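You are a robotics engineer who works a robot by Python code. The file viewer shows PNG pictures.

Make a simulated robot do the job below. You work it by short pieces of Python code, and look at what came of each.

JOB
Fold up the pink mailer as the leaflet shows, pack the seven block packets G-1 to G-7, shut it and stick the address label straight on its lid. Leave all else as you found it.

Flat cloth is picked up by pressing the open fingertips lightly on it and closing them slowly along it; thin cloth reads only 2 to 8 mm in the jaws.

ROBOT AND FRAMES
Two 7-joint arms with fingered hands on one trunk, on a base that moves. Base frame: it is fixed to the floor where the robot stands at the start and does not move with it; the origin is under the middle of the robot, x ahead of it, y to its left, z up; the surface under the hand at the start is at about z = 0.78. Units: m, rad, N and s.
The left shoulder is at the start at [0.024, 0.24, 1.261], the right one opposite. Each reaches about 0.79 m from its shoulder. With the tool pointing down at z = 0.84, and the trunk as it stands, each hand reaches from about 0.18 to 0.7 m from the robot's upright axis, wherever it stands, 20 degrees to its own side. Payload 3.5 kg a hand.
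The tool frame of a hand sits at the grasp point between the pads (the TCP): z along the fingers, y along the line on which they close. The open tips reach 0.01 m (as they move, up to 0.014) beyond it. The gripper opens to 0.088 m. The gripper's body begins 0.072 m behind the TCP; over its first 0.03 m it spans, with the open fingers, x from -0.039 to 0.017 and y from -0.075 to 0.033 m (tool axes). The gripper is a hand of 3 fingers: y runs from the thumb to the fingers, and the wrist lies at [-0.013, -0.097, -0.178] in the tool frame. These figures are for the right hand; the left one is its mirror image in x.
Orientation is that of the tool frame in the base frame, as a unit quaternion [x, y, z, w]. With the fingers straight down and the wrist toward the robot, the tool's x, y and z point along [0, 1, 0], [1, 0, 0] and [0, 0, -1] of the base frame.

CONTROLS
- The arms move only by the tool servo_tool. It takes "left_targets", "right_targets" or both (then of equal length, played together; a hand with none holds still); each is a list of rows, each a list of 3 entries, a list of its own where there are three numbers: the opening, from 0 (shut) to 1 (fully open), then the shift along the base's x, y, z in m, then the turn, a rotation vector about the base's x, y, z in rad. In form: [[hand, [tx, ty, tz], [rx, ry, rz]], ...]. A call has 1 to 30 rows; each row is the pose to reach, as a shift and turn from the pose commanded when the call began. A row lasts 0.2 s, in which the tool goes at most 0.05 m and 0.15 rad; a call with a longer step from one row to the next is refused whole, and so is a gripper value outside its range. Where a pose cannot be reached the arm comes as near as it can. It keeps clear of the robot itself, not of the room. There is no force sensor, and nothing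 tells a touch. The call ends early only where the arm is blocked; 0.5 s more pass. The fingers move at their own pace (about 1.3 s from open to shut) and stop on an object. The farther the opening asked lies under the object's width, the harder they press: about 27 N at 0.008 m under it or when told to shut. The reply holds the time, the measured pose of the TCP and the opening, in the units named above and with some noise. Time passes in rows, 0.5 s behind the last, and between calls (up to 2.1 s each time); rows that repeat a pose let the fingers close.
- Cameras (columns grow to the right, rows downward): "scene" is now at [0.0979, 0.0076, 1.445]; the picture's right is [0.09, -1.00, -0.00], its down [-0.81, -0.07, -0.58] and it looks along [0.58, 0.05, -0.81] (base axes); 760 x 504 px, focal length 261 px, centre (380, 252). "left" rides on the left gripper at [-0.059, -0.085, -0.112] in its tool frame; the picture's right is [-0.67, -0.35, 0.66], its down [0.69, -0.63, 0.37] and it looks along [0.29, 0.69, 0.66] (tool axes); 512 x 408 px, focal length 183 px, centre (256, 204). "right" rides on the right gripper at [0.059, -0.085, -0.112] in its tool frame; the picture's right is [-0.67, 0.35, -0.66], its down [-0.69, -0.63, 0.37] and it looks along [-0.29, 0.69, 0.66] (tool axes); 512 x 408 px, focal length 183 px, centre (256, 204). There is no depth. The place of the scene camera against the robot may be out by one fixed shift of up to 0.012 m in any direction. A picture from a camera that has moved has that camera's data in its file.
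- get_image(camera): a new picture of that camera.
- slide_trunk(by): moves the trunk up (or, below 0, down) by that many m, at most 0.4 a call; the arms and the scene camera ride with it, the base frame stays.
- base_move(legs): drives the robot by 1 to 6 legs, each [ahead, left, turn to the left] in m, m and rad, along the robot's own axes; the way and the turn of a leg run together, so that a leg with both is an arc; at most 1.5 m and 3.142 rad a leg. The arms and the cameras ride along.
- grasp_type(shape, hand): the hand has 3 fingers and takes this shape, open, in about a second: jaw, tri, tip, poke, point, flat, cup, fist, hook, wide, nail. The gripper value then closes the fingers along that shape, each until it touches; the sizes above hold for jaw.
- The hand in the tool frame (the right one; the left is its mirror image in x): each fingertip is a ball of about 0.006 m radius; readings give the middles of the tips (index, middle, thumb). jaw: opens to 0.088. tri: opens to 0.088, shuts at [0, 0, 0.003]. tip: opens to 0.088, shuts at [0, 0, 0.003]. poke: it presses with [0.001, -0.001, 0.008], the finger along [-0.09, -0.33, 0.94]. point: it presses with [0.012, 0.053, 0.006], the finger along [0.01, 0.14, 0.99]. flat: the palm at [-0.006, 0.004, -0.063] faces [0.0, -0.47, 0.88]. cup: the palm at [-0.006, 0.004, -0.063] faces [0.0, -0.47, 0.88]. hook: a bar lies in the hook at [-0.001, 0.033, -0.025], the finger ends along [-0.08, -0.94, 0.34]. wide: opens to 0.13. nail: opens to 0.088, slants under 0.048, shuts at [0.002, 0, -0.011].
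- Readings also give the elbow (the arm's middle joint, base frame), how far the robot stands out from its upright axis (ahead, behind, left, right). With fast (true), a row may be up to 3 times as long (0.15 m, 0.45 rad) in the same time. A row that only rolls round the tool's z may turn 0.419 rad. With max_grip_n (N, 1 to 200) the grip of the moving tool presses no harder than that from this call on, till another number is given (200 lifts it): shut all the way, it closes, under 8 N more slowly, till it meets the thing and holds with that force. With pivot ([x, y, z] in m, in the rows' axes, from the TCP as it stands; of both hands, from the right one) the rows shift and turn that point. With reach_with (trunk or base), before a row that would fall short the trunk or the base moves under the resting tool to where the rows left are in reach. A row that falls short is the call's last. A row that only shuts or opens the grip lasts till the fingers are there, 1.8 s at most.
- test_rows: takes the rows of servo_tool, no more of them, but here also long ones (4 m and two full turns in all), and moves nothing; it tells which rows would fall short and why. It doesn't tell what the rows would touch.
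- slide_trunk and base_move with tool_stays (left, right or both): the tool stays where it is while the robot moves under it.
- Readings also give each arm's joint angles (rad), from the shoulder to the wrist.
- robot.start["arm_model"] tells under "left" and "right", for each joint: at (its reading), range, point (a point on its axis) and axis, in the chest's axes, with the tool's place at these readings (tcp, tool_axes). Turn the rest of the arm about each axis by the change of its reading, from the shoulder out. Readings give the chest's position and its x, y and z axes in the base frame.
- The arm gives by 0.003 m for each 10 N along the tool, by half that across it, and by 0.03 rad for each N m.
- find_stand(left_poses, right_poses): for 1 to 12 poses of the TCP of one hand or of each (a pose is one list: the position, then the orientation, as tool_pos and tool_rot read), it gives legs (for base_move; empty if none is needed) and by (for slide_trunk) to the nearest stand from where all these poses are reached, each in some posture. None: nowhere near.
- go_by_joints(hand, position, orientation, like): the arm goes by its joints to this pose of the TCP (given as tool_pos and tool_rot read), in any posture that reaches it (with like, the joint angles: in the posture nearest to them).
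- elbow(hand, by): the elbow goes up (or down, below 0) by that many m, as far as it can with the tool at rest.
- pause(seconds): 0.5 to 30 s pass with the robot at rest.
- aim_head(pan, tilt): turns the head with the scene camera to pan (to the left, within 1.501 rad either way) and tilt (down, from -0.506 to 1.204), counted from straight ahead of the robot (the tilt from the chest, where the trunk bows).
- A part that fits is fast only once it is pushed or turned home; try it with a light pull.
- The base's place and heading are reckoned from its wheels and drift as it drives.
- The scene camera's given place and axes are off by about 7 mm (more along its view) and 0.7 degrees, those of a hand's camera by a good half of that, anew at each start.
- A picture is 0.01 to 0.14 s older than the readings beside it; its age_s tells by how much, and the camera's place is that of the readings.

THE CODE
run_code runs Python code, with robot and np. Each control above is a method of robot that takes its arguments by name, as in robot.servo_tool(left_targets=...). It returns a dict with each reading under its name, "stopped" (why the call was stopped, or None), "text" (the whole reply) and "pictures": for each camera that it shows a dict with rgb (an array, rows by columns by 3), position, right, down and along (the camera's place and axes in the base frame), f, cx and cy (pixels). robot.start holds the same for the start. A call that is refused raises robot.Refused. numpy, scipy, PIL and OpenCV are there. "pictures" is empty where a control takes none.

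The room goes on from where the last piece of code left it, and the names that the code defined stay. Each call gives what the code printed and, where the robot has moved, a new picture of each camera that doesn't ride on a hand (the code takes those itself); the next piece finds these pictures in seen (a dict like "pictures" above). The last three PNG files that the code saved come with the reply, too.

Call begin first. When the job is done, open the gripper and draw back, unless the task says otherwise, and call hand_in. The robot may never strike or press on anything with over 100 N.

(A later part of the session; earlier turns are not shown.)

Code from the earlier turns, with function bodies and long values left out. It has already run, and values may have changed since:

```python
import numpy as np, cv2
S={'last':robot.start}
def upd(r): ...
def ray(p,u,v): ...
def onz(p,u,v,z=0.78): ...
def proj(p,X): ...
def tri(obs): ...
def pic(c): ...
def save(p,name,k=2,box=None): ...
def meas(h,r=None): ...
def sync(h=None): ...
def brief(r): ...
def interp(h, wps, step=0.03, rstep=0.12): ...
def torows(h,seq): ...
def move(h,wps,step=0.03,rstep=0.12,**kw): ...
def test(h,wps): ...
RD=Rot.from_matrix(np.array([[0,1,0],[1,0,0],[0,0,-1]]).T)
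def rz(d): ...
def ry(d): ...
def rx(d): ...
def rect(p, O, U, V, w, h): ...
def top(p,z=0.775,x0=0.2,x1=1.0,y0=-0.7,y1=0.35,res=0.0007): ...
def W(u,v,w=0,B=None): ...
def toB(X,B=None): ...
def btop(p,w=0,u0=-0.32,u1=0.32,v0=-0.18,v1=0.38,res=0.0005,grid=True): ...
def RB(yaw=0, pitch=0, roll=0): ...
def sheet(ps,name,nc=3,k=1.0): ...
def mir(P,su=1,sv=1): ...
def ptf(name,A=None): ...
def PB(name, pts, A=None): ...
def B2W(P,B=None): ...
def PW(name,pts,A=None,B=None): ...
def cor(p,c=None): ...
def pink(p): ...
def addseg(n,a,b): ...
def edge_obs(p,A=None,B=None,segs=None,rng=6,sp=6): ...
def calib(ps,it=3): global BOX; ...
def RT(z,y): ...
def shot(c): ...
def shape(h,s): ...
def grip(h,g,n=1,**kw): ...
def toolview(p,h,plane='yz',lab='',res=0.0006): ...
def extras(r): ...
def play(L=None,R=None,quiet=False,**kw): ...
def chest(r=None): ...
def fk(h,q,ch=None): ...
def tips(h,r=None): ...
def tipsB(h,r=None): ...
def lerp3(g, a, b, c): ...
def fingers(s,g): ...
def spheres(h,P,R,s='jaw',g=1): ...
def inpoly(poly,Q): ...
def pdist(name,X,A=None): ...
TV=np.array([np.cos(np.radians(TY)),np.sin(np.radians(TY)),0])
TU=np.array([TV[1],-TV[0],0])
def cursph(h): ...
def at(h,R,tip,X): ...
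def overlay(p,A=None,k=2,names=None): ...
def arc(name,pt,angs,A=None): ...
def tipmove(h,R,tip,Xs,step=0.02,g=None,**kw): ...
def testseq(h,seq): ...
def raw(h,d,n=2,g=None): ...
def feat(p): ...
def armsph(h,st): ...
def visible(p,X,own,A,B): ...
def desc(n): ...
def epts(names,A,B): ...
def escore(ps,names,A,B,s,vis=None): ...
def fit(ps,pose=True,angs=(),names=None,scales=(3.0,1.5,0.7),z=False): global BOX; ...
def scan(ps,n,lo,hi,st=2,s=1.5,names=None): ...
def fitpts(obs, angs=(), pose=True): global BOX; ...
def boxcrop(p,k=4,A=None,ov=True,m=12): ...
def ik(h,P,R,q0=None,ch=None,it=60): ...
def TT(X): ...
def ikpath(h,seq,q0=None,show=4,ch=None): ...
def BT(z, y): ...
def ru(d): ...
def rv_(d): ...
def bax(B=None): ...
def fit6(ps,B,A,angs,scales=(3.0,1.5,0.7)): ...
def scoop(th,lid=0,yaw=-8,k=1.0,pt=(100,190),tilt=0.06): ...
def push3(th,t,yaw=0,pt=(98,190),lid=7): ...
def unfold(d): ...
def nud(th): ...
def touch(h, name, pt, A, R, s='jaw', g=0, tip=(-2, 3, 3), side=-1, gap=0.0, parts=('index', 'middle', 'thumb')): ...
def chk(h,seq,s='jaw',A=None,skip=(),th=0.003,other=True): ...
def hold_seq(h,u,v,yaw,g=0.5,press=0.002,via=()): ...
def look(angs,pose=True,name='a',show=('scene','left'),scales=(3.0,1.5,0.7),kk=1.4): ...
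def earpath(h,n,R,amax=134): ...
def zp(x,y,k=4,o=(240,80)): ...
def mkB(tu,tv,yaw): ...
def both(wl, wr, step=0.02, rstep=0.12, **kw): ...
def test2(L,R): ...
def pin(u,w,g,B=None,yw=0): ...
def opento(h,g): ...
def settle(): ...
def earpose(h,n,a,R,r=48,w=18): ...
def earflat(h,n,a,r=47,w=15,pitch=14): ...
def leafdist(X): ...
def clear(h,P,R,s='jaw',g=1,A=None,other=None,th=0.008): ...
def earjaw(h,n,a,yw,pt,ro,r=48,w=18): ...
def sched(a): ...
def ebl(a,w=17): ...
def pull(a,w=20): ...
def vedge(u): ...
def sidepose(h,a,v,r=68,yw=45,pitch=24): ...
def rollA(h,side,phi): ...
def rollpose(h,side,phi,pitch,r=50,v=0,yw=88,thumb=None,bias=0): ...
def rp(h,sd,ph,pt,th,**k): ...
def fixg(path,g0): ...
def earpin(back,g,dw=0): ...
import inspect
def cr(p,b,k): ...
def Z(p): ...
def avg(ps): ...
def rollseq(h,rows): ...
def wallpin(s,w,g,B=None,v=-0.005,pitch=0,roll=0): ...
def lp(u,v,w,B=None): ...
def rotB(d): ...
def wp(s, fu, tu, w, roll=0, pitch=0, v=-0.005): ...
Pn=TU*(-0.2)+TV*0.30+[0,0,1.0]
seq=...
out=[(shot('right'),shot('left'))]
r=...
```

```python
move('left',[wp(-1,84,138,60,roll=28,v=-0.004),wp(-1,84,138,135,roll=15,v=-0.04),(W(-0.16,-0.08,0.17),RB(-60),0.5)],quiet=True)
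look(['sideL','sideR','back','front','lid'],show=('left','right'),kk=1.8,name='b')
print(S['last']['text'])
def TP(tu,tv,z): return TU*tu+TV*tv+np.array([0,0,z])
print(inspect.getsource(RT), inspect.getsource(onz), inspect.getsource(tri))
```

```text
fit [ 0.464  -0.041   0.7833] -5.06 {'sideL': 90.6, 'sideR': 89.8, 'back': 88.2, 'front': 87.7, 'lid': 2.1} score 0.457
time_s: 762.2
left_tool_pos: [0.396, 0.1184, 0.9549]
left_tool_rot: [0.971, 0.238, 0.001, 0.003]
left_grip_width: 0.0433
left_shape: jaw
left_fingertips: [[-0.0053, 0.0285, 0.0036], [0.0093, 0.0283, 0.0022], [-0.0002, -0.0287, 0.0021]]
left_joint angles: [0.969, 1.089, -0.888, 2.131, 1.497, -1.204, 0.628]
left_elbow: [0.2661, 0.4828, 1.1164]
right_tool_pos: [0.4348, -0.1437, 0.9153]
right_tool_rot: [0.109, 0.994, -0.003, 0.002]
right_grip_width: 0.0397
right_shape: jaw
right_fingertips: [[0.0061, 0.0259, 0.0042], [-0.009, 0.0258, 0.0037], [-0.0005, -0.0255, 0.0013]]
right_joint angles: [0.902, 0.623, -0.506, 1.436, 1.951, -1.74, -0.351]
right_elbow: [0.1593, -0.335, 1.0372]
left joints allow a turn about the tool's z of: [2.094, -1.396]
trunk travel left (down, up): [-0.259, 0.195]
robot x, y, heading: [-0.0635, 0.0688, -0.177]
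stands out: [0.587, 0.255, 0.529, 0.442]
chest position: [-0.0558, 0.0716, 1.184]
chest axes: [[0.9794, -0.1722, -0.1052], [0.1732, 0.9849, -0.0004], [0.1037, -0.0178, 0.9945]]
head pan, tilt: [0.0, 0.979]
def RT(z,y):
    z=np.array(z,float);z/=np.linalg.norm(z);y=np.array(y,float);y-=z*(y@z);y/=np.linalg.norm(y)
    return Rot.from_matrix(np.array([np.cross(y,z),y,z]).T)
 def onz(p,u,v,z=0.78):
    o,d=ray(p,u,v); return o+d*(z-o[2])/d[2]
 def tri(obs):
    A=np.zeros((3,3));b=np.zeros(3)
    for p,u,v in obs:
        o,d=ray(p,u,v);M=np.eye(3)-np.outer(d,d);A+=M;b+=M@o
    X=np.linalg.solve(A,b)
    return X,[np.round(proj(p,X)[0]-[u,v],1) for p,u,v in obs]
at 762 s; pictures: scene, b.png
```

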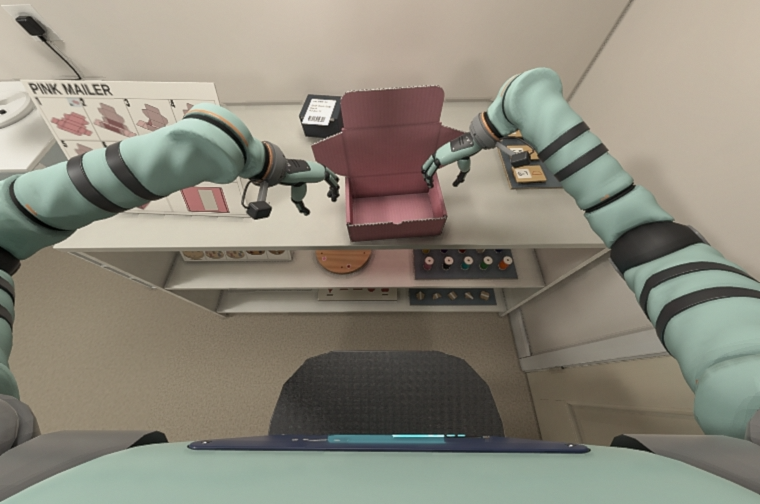

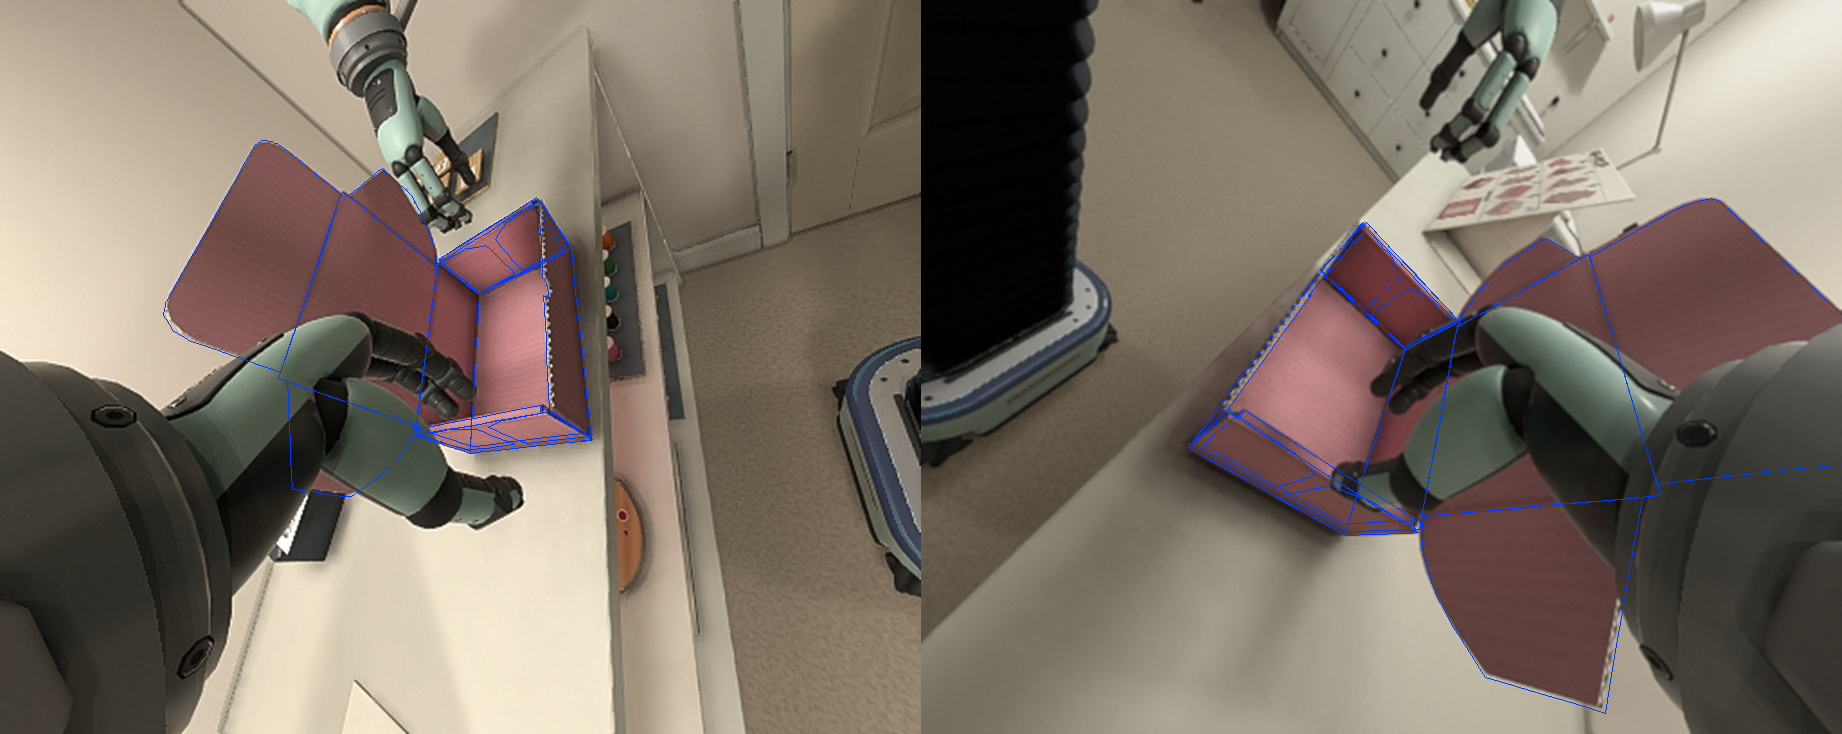

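```python
TYAW=np.degrees(np.arctan2(TV[1],TV[0])); print(TYAW)
def RTb(yaw=0,pitch=0,roll=0): return rz(TYAW+yaw)*ry(-pitch)*rx(roll)*RD
views=[(TP(0.30,0.45,0.95),RTb(0,0),0.6),(TP(0.43,0.56,0.90),RTb(-15,0),0.6),(TP(0.43,0.62,0.90),RTb(-20,10),0.6)]
seq=interp('right',[(W(0.2,-0.06,0.16),RB(50),0.6)]+views,0.03)
print(testseq('right',seq),chk('right',seq,th=0.01))
ikpath('right',seq,show=6)
```

```text
-10.100000000000001
test right : every row is in reach
True {}
   0 [ 0.84  0.68 -0.48  1.52  1.91 -1.69 -0.27] err 0.0 elbow [0.323 0.201 1.03 ] wrist [0.183 0.443 1.097]
   4 [ 0.64  0.92 -0.34  1.83  1.75 -1.54  0.13] err 0.0 elbow [0.392 0.141 1.039] wrist [0.25  0.377 1.121]
   8 [ 0.54  1.01 -0.27  1.87  1.54 -1.47  0.48] err 0.0 elbow [0.415 0.113 1.048] wrist [0.284 0.357 1.124]
   12 [ 0.5   1.07 -0.23  1.86  1.35 -1.5   0.87] err 0.0 elbow [0.427 0.1   1.058] wrist [0.308 0.352 1.127]
   16 [ 0.61  1.   -0.25  1.49  1.22 -1.41  0.8 ] err 0.0 elbow [0.41  0.128 1.054] wrist [0.365 0.407 1.103]
   21 [ 0.96  0.78 -0.33  0.72  0.87 -0.91  0.56] err 0.1 elbow [0.341 0.216 1.075] wrist [0.399 0.497 1.058]
   max err mm 0.1
at 762 s; pictures: scene
```

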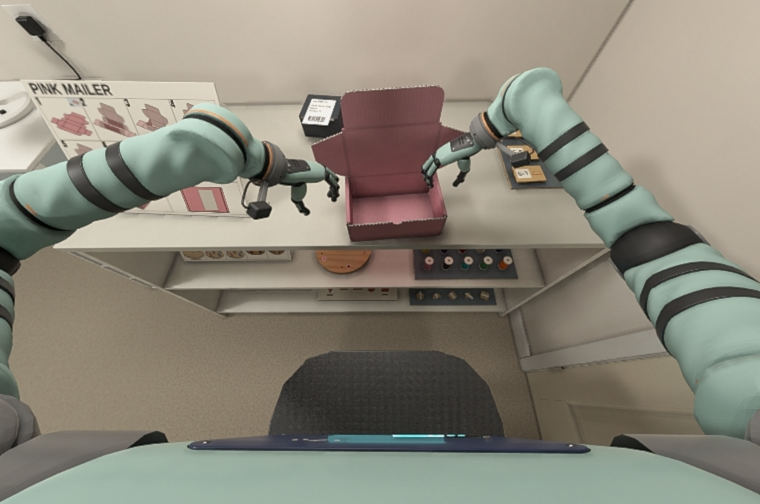

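```python
pk=[]
move('right',[(W(0.2,-0.06,0.16),RB(50),0.6)],quiet=True)
for v in views:
    r=move('right',[v],quiet=True); print(TT(np.array(r['right_elbow'])),r['stands out']); pk.append(avg([shot('right') for _ in range(2)]))
sheet(pk[1:],'a',2,1.9)
sheet(pk[:1],'b',1,1.9)
```

```text
[0.429 0.1   1.059] [0.581, 0.255, 0.527, 0.566]
[0.381 0.177 1.068] [0.688, 0.255, 0.527, 0.532]
[0.345 0.213 1.077] [0.74, 0.255, 0.528, 0.526]
at 769 s; pictures: scene, a.png, b.png
```

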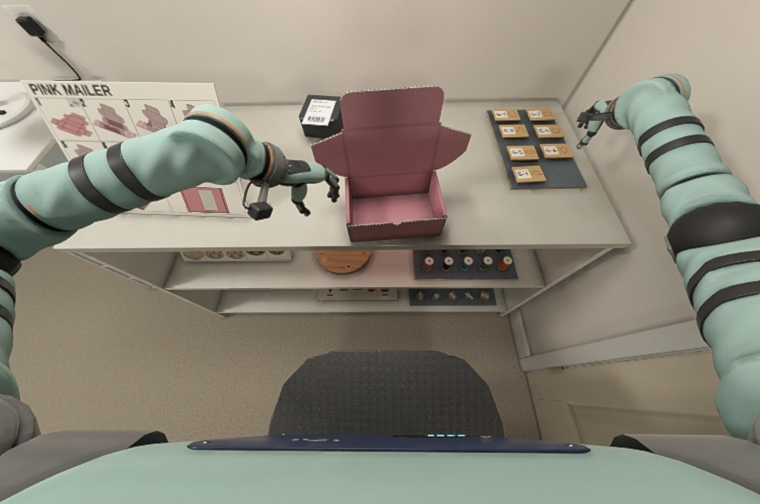

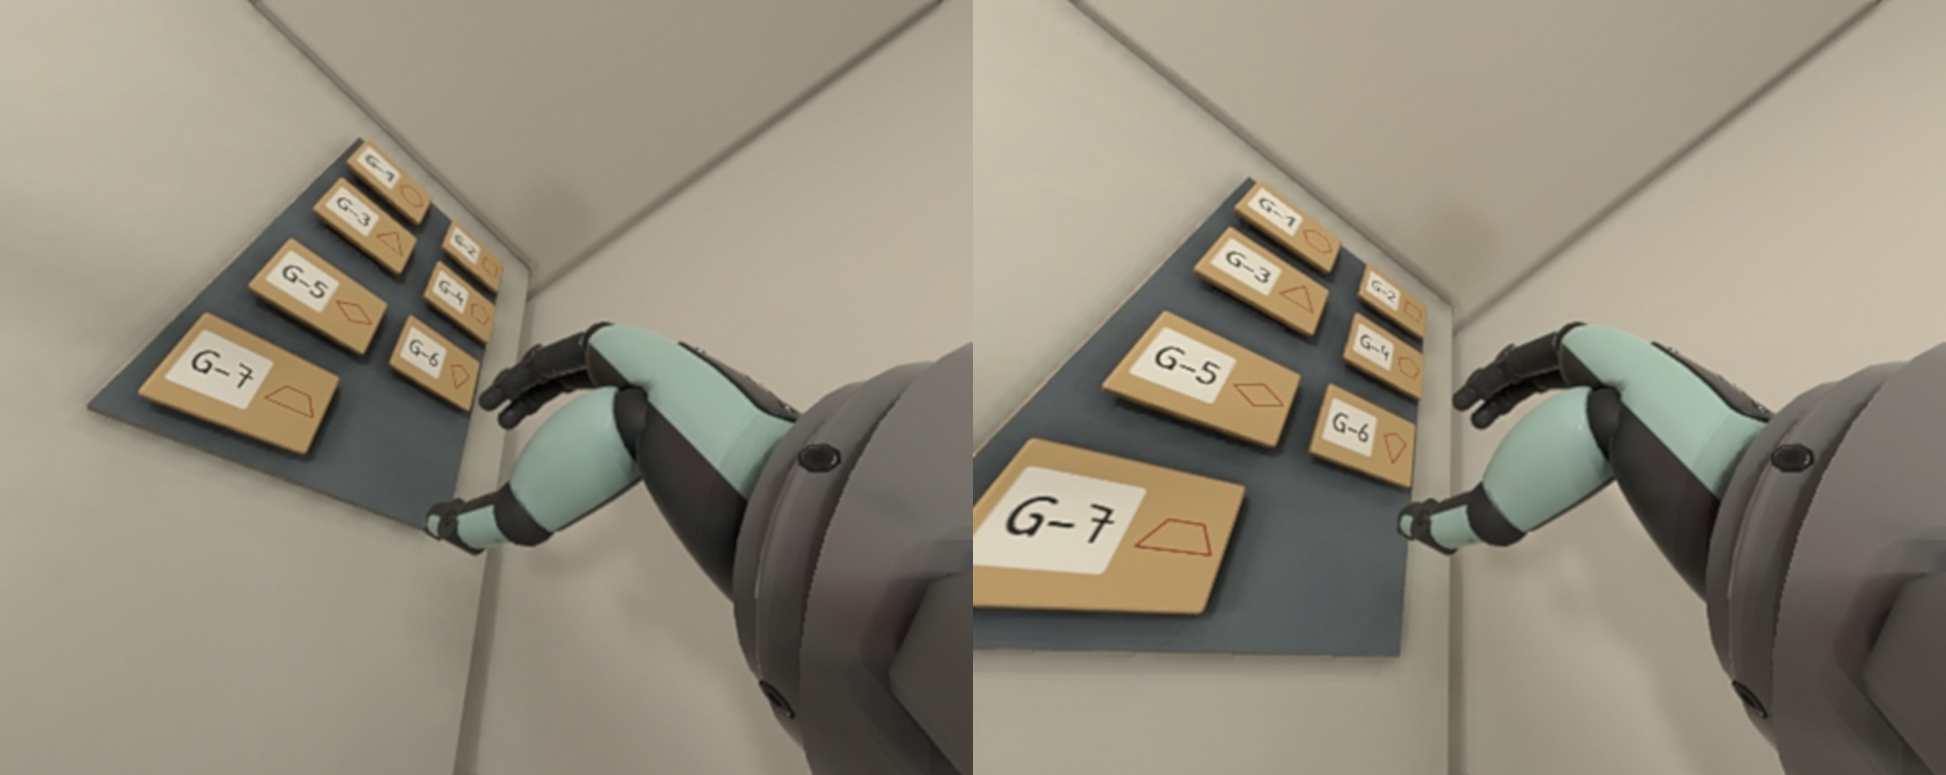

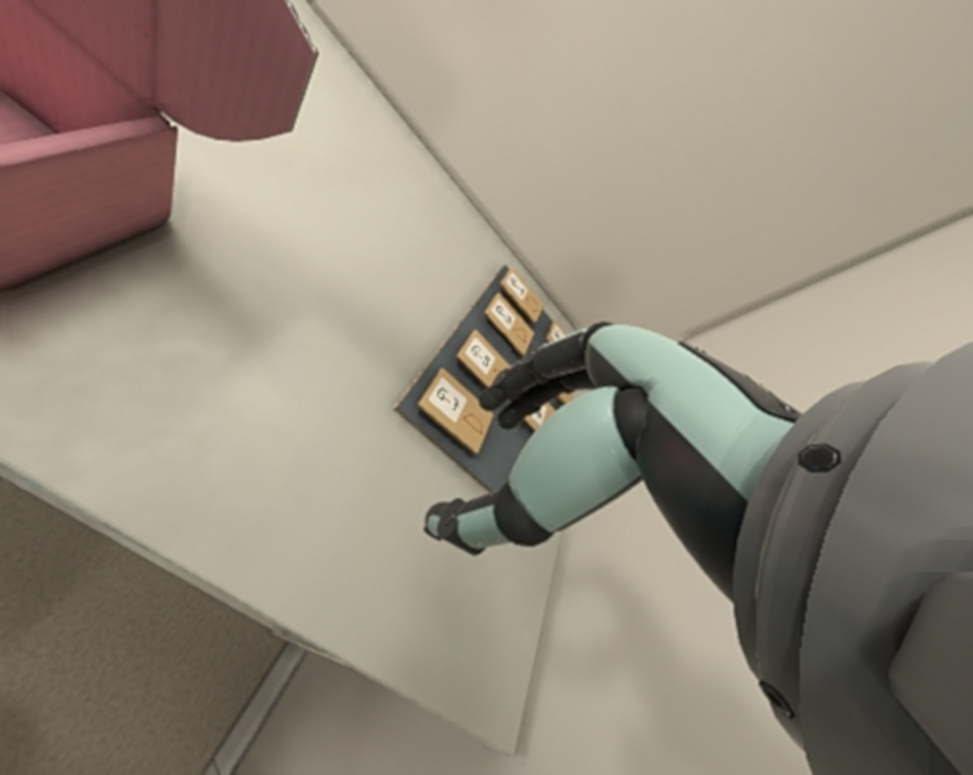

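```python
A_,B_=pk[1],pk[2]; C_=pk[0]
def T2(a,b,c=None):
    obs=[(A_,a[0]/1.9,a[1]/1.9),(B_,(b[0]-973)/1.9,b[1]/1.9)]
    if c: obs.append((C_,c[0]/1.9,c[1]/1.9))
    X,e=tri(obs); return TT(X), np.abs(np.array(e)).max()
print('G7 back-left',T2((205,312),(1030,438),(443,369)))
print('G7 back-right',T2((340,377),(1246,485)))
print('G7 front-right',T2((306,453),(1203,612),(477,452)))
print('G5 bl',T2((292,239),(1164,311),(475,331)))
print('G5 fl',T2((248,285),(1102,385),(457,355)))
print('G5 br',T2((388,306),(1301,375)))
print('G5 fr',T2((364,354),(1276,446)))
print('G1 bl',T2((364,141),(1257,181),(510,268)))
print('G1 fr',T2((421,222),(1330,272)))
print('mat fr/ bl',T2((359,137),(1249,177),(505,264)))
sheet([cr(A_,(60,110,270,260),4.5),cr(B_,(0,150,250,350),3.8)],'a',2)
```

```text
G7 back-left (array([0.3  , 0.613, 0.808]), np.float64(0.9))
G7 back-right (array([0.378, 0.621, 0.803]), np.float64(0.4))
G7 front-right (array([0.381, 0.565, 0.807]), np.float64(1.0))
G5 bl (array([0.304, 0.7  , 0.805]), np.float64(0.2))
G5 fl (array([0.305, 0.646, 0.804]), np.float64(0.8))
G5 br (array([0.386, 0.712, 0.793]), np.float64(0.3))
G5 fr (array([0.385, 0.648, 0.804]), np.float64(0.4))
G1 bl (array([0.291, 0.873, 0.802]), np.float64(0.8))
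G1 fr (array([0.372, 0.808, 0.814]), np.float64(0.3))
mat fr/ bl (array([0.283, 0.889, 0.791]), np.float64(0.4))
at 769 s; pictures: a.png
```

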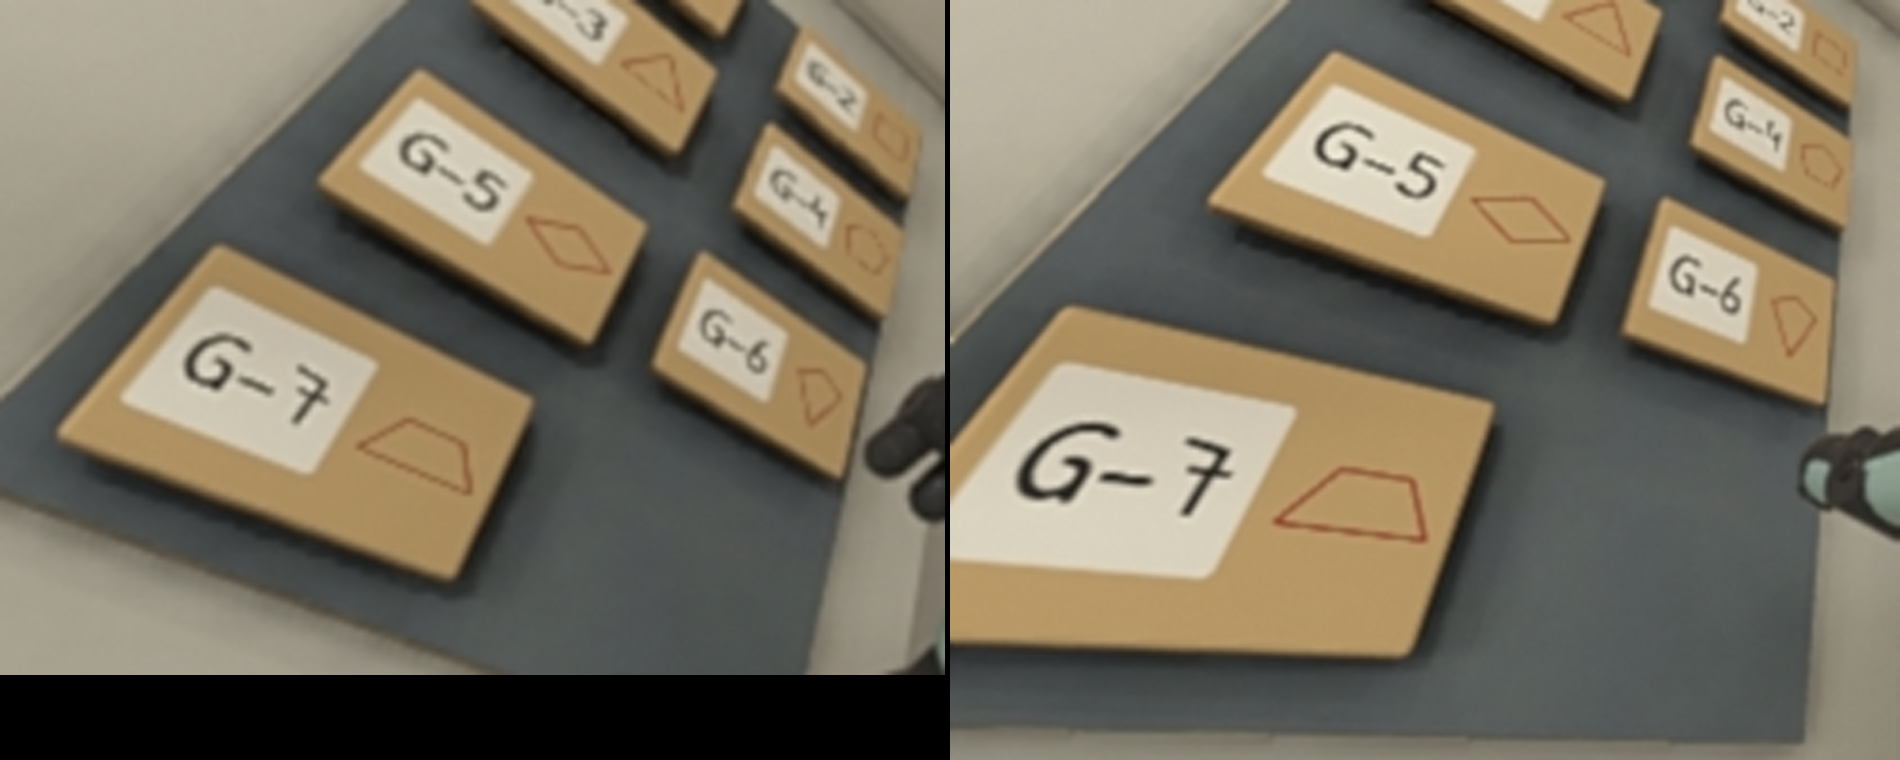

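```python
v1=(TP(0.40,0.52,0.87),RTb(-10,50),0.2); v2=(TP(0.41,0.53,0.838),RTb(-10,58),0.2)
seq=interp('right',[(TP(0.40,0.53,0.92),RTb(-10,20),0.2),v1,v2],0.03)
print(testseq('right',seq),chk('right',seq,th=0.02)); ikpath('right',seq,show=3)
```

```text
test right : every row is in reach
True {}
   0 [ 0.79  0.85 -0.3   1.01  0.87 -0.97  0.67] err 0.2 elbow [0.37  0.18  1.053] wrist [0.395 0.467 1.058]
   5 [ 0.3   0.87 -0.11  1.55  0.45 -0.64  0.8 ] err 0.0 elbow [0.401 0.063 0.993] wrist [0.382 0.35  0.999]
   10 [ 0.29  0.38  0.28  1.15 -0.33  0.3   0.49] err 0.1 elbow [0.293 0.065 0.914] wrist [0.387 0.329 0.85 ]
   max err mm 0.2
at 769 s; pictures: scene
```

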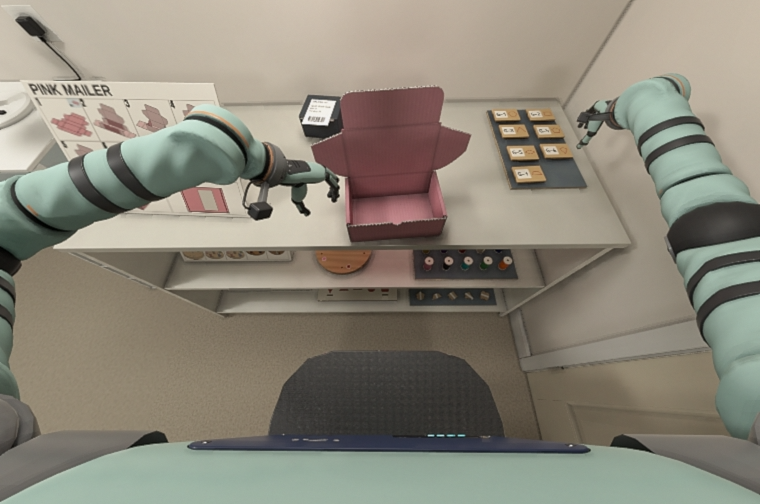

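```python
v2=(TP(0.41,0.53,0.812),RTb(-10,35),0.2)
seq=interp('right',[(TP(0.41,0.53,0.90),RTb(-10,20),0.2),v2],0.03)
ikpath('right',seq,show=3); print(chk('right',seq,th=0.015))
r=play(R=seq); print(r['right_joint angles'])
q=avg([shot('right') for _ in range(3)]); pk.append(q); print(TT(q['position']))
save(q,'b',2)
uv=proj(q,TP(0.37,0.60,0.80))[0]; print(uv)
x,y=int(uv[0]),int(uv[1]); sheet([cr(q,(max(0,x-75),y-65,x+85,y+55),11)],'a',1)
```

```text
0 [ 0.8   0.85 -0.31  0.99  0.87 -0.95  0.65] err 0.0 elbow [0.369 0.181 1.052] wrist [0.397 0.467 1.053]
   3 [ 0.43  0.98 -0.21  1.46  0.81 -0.84  0.73] err 0.0 elbow [0.416 0.092 1.029] wrist [0.396 0.378 1.034]
   6 [ 0.31  0.68 -0.09  1.25  0.21 -0.28  0.66] err 0.1 elbow [0.361 0.069 0.956] wrist [0.391 0.349 0.902]
   max err mm 0.1
{'table:thumb_tip': (14, 6)}
t=771.4 stop=None
  l pos=[0.395  0.117  0.9548] err(mm)=[ 1.  -0.4  1.5] rerr=[-0.003 -0.003  0.005] w=0.0433
  r pos=[ 0.4481 -0.4994  0.8129] err(mm)=[-1.8 -2.8  0.9] rerr=[ 0.002  0.002 -0.   ] w=0.0165
[0.302, 0.688, -0.082, 1.264, 0.237, -0.288, 0.635]
[0.327 0.4   0.86 ]
[205.5667 188.8236]
at 771 s; pictures: scene, b.png, a.png
```

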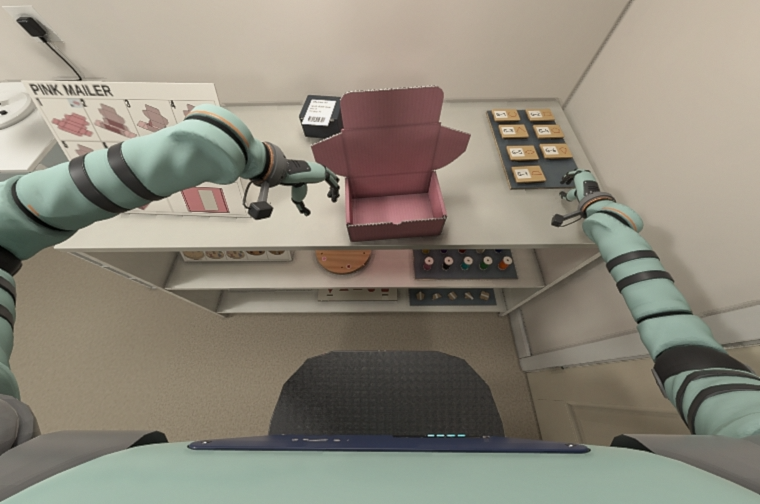

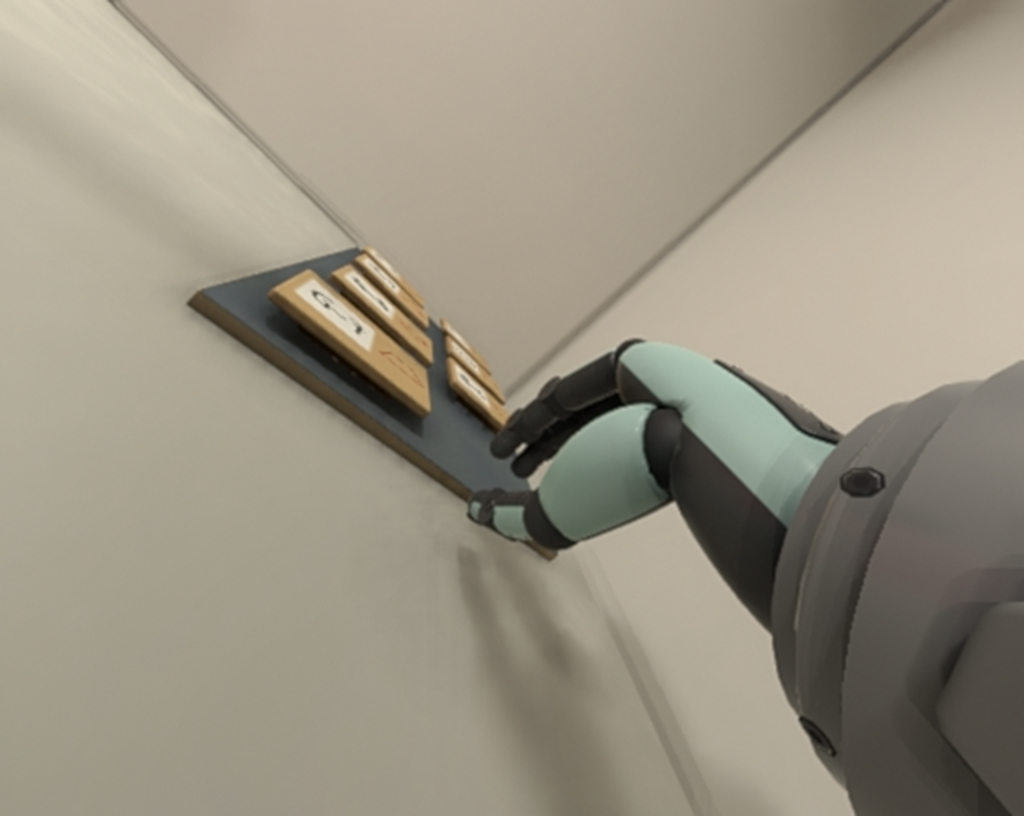

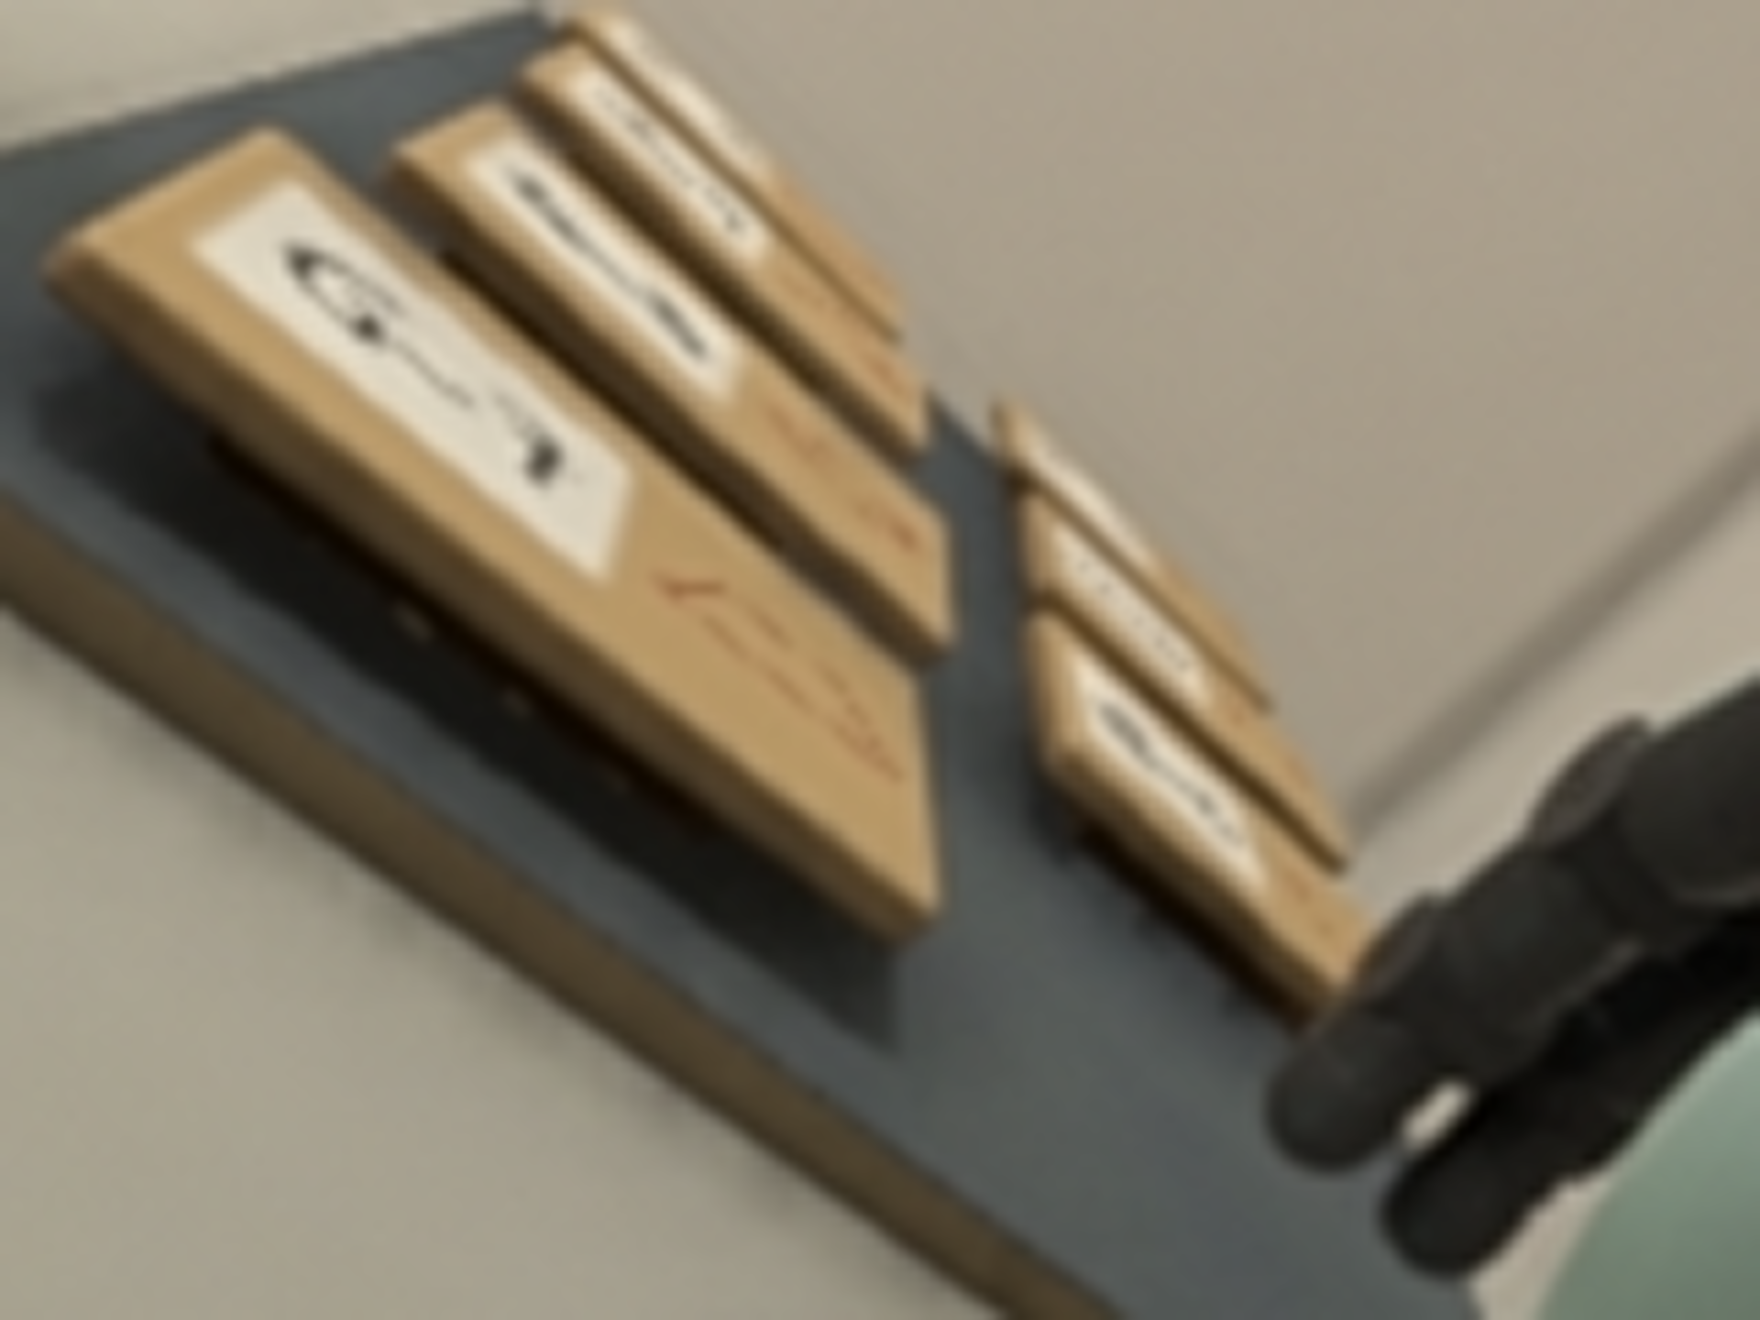

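```python
move('right',[(TP(0.40,0.50,0.92),RTb(-10,10),0.6),(TP(0.30,0.45,0.95),RTb(0,0),0.6)],quiet=True)
def pq(P,R): return list(map(float,P))+list(map(float,R.as_quat()))
for pitch in (0,10,20):
    poses=[pq(TP(0.455,0.845,0.803),RTb(0,pitch)),pq(TP(0.335,0.845,0.803),RTb(0,pitch)),pq(TP(0.455,0.845,0.85),RTb(0,pitch)),pq(W(0,0.01,0.012),RB(0,pitch)),pq(W(0,0.01,0.12),RB(0,pitch))]
    try:
        r=robot.find_stand(right_poses=poses); print(pitch,r['text'][:400])
    except Exception as e: print(pitch,e)
```

```text
0 legs: [[0.15, -0.225, 0.0], [0.0, 0.0, 0.262]]
by: -0.2
10 legs: [[0.15, -0.225, 0.0], [0.0, 0.0, 0.262]]
by: -0.2
20 legs: [[0.075, -0.225, 0.0], [0.0, 0.0, 0.524]]
by: -0.2
at 774 s; pictures: scene
```

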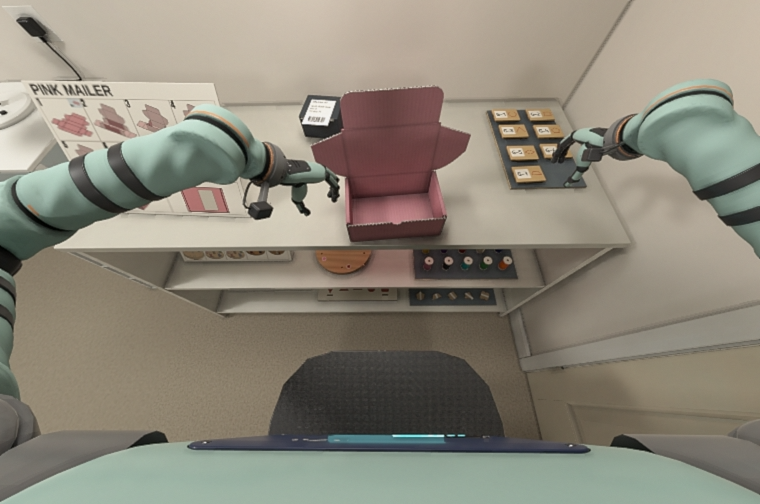

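```python
print(robot.start['chest position'],robot.start['chest axes'],robot.start['stands out'],robot.start['trunk travel left (down, up)'])
s=shot('scene'); l=shot('left'); print(TT(s['position']))
for z in (0.15,0.2,0.25,0.3,0.35): print(z,TT(onz(s,380,351,z)),TT(onz(s,310,357,z)),TT(onz(s,270,425,z)),TT(onz(s,502,425,z)))
for z in (0.0,0.05,0.1): print('bottom shelf',z,TT(onz(s,380,314,z)))
for z in (0.35,0.4,0.45,0.5): print('mid shelf',z,TT(onz(s,380,287,z)))
print(TT(np.r_[S['last']['robot x, y, heading'][:2],0]))
save(l,'a',2)
```

```text
[-0.017, -0.0014, 1.2608] [[0.9992, 0.0, -0.0403], [0.0, 1.0, 0.0001], [0.0403, -0.0001, 0.9992]] [0.515, 0.23, 0.303, 0.305] [-0.336, 0.118]
[-0.062  0.054  1.358]
0.15 [-0.083  0.201  0.15 ] [-0.385  0.175  0.15 ] [-0.509 -0.073  0.15 ] [ 0.389 -0.064  0.15 ]
0.2 [-0.082  0.195  0.2  ] [-0.372  0.17   0.2  ] [-0.491 -0.068  0.2  ] [ 0.371 -0.059  0.2  ]
0.25 [-0.081  0.189  0.25 ] [-0.359  0.165  0.25 ] [-0.472 -0.063  0.25 ] [ 0.352 -0.054  0.25 ]
0.3 [-0.08   0.183  0.3  ] [-0.345  0.16   0.3  ] [-0.454 -0.057  0.3  ] [ 0.333 -0.05   0.3  ]
0.35 [-0.079  0.177  0.35 ] [-0.332  0.155  0.35 ] [-0.435 -0.052  0.35 ] [ 0.315 -0.045  0.35 ]
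bottom shelf 0.0 [-0.087  0.401  0.   ]
bottom shelf 0.05 [-0.086  0.389  0.05 ]
bottom shelf 0.1 [-0.085  0.376  0.1  ]
mid shelf 0.35 [-0.081  0.422  0.35 ]
mid shelf 0.4 [-0.08   0.404  0.4  ]
mid shelf 0.45 [-0.079  0.386  0.45 ]
mid shelf 0.5 [-0.078  0.368  0.5  ]
[-0.057 -0.075  0.   ]
at 774 s; pictures: a.png
```

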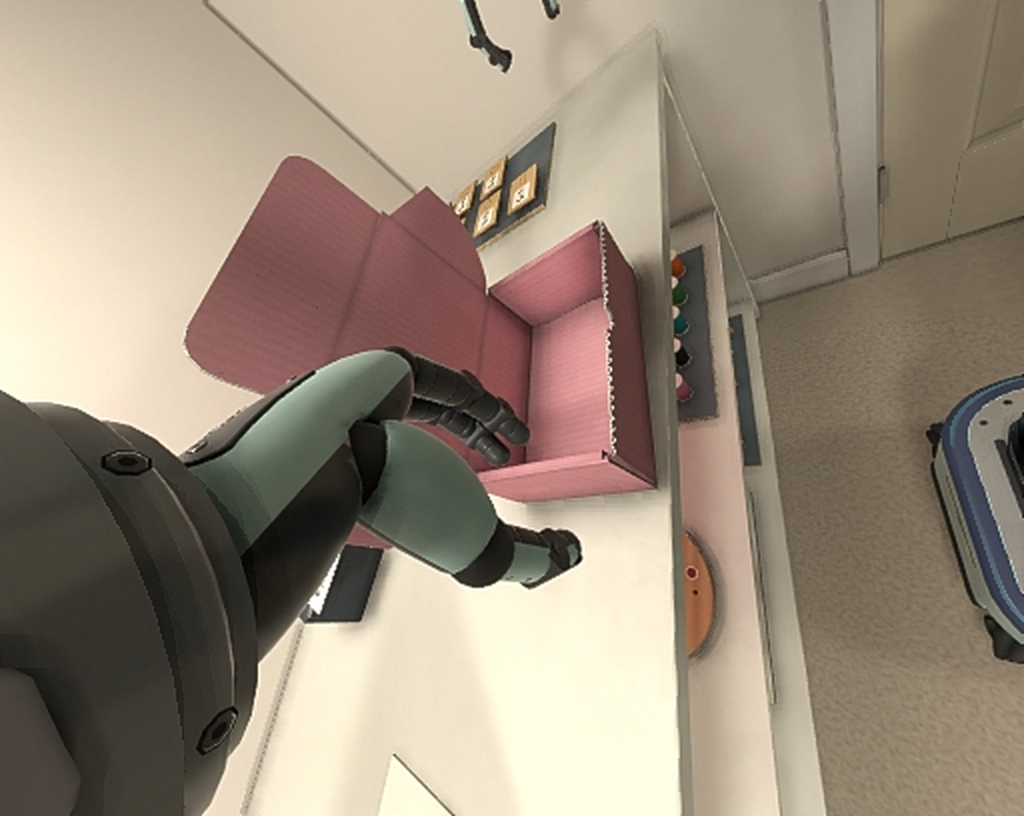

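```python
for uv in ((985,620),(928,438),(968,600),(932,470),(1000,658)):
    print(uv,[TT(onz(l,uv[0]/2,uv[1]/2,z)) for z in (0.03,0.08,0.15)])
print('bottom shelf edge',[TT(onz(l,800/2,560/2,z)) for z in (0.0,0.05,0.1)])
print('door/wall base',[TT(onz(l,x/2,y/2,0)) for x,y in ((760,303),(850,275),(880,265),(1020,228))])
```

```text
(985, 620) [array([-0.199,  0.143,  0.03 ]), array([-0.2  ,  0.149,  0.08 ]), array([-0.201,  0.158,  0.15 ])]
(928, 438) [array([0.12 , 0.146, 0.03 ]), array([0.104, 0.152, 0.08 ]), array([0.081, 0.16 , 0.15 ])]
(968, 600) [array([-0.171,  0.156,  0.03 ]), array([-0.173,  0.161,  0.08 ]), array([-0.176,  0.169,  0.15 ])]
(932, 470) [array([0.055, 0.153, 0.03 ]), array([0.042, 0.158, 0.08 ]), array([0.024, 0.166, 0.15 ])]
(1000, 658) [array([-0.252,  0.14 ,  0.03 ]), array([-0.25 ,  0.146,  0.08 ]), array([-0.247,  0.155,  0.15 ])]
bottom shelf edge [array([-0.13 ,  0.382,  0.   ]), array([-0.134,  0.377,  0.05 ]), array([-0.138,  0.372,  0.1  ])]
door/wall base [array([0.576, 0.389, 0.   ]), array([0.582, 0.191, 0.   ]), array([0.586, 0.135, 0.   ]), array([ 0.575, -0.075,  0.   ])]
at 774 s; pictures: none, as the robot has not moved
```

```python
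move('left',[(TP(-0.25,0.36,0.98),RTb(-40,0),0.5)],quiet=True)
for by in (-0.08,-0.08):
    r=upd(robot.slide_trunk(by=by,tool_stays='both')); sync()
    ax=np.array(r['chest axes']); print(r['stopped'],TT(np.array(r['chest position'])),np.degrees(np.arcsin(-ax[0,2])),r['trunk travel left (down, up)'],r['stands out'],TT(np.array(r['left_elbow'])),TT(np.array(r['right_elbow'])),TT(np.array(r['left_tool_pos'])),TT(np.array(r['right_tool_pos'])))
sheet([shot('left'),shot('right')],'a',2,1.8)
```

```text
None [-0.061 -0.037  1.1  ] 11.50772192418719 [-0.179, 0.275] [0.579, 0.255, 0.57, 0.592] [-0.567  0.15   1.125] [0.457 0.115 1.052] [-0.248  0.362  0.981] [0.302 0.451 0.952]
None [-0.061  0.     1.01 ] 19.026170690245046 [-0.099, 0.355] [0.58, 0.255, 0.569, 0.594] [-0.57   0.169  1.076] [0.469 0.131 1.033] [-0.248  0.362  0.981] [0.3   0.452 0.954]
at 778 s; pictures: scene, a.png
```

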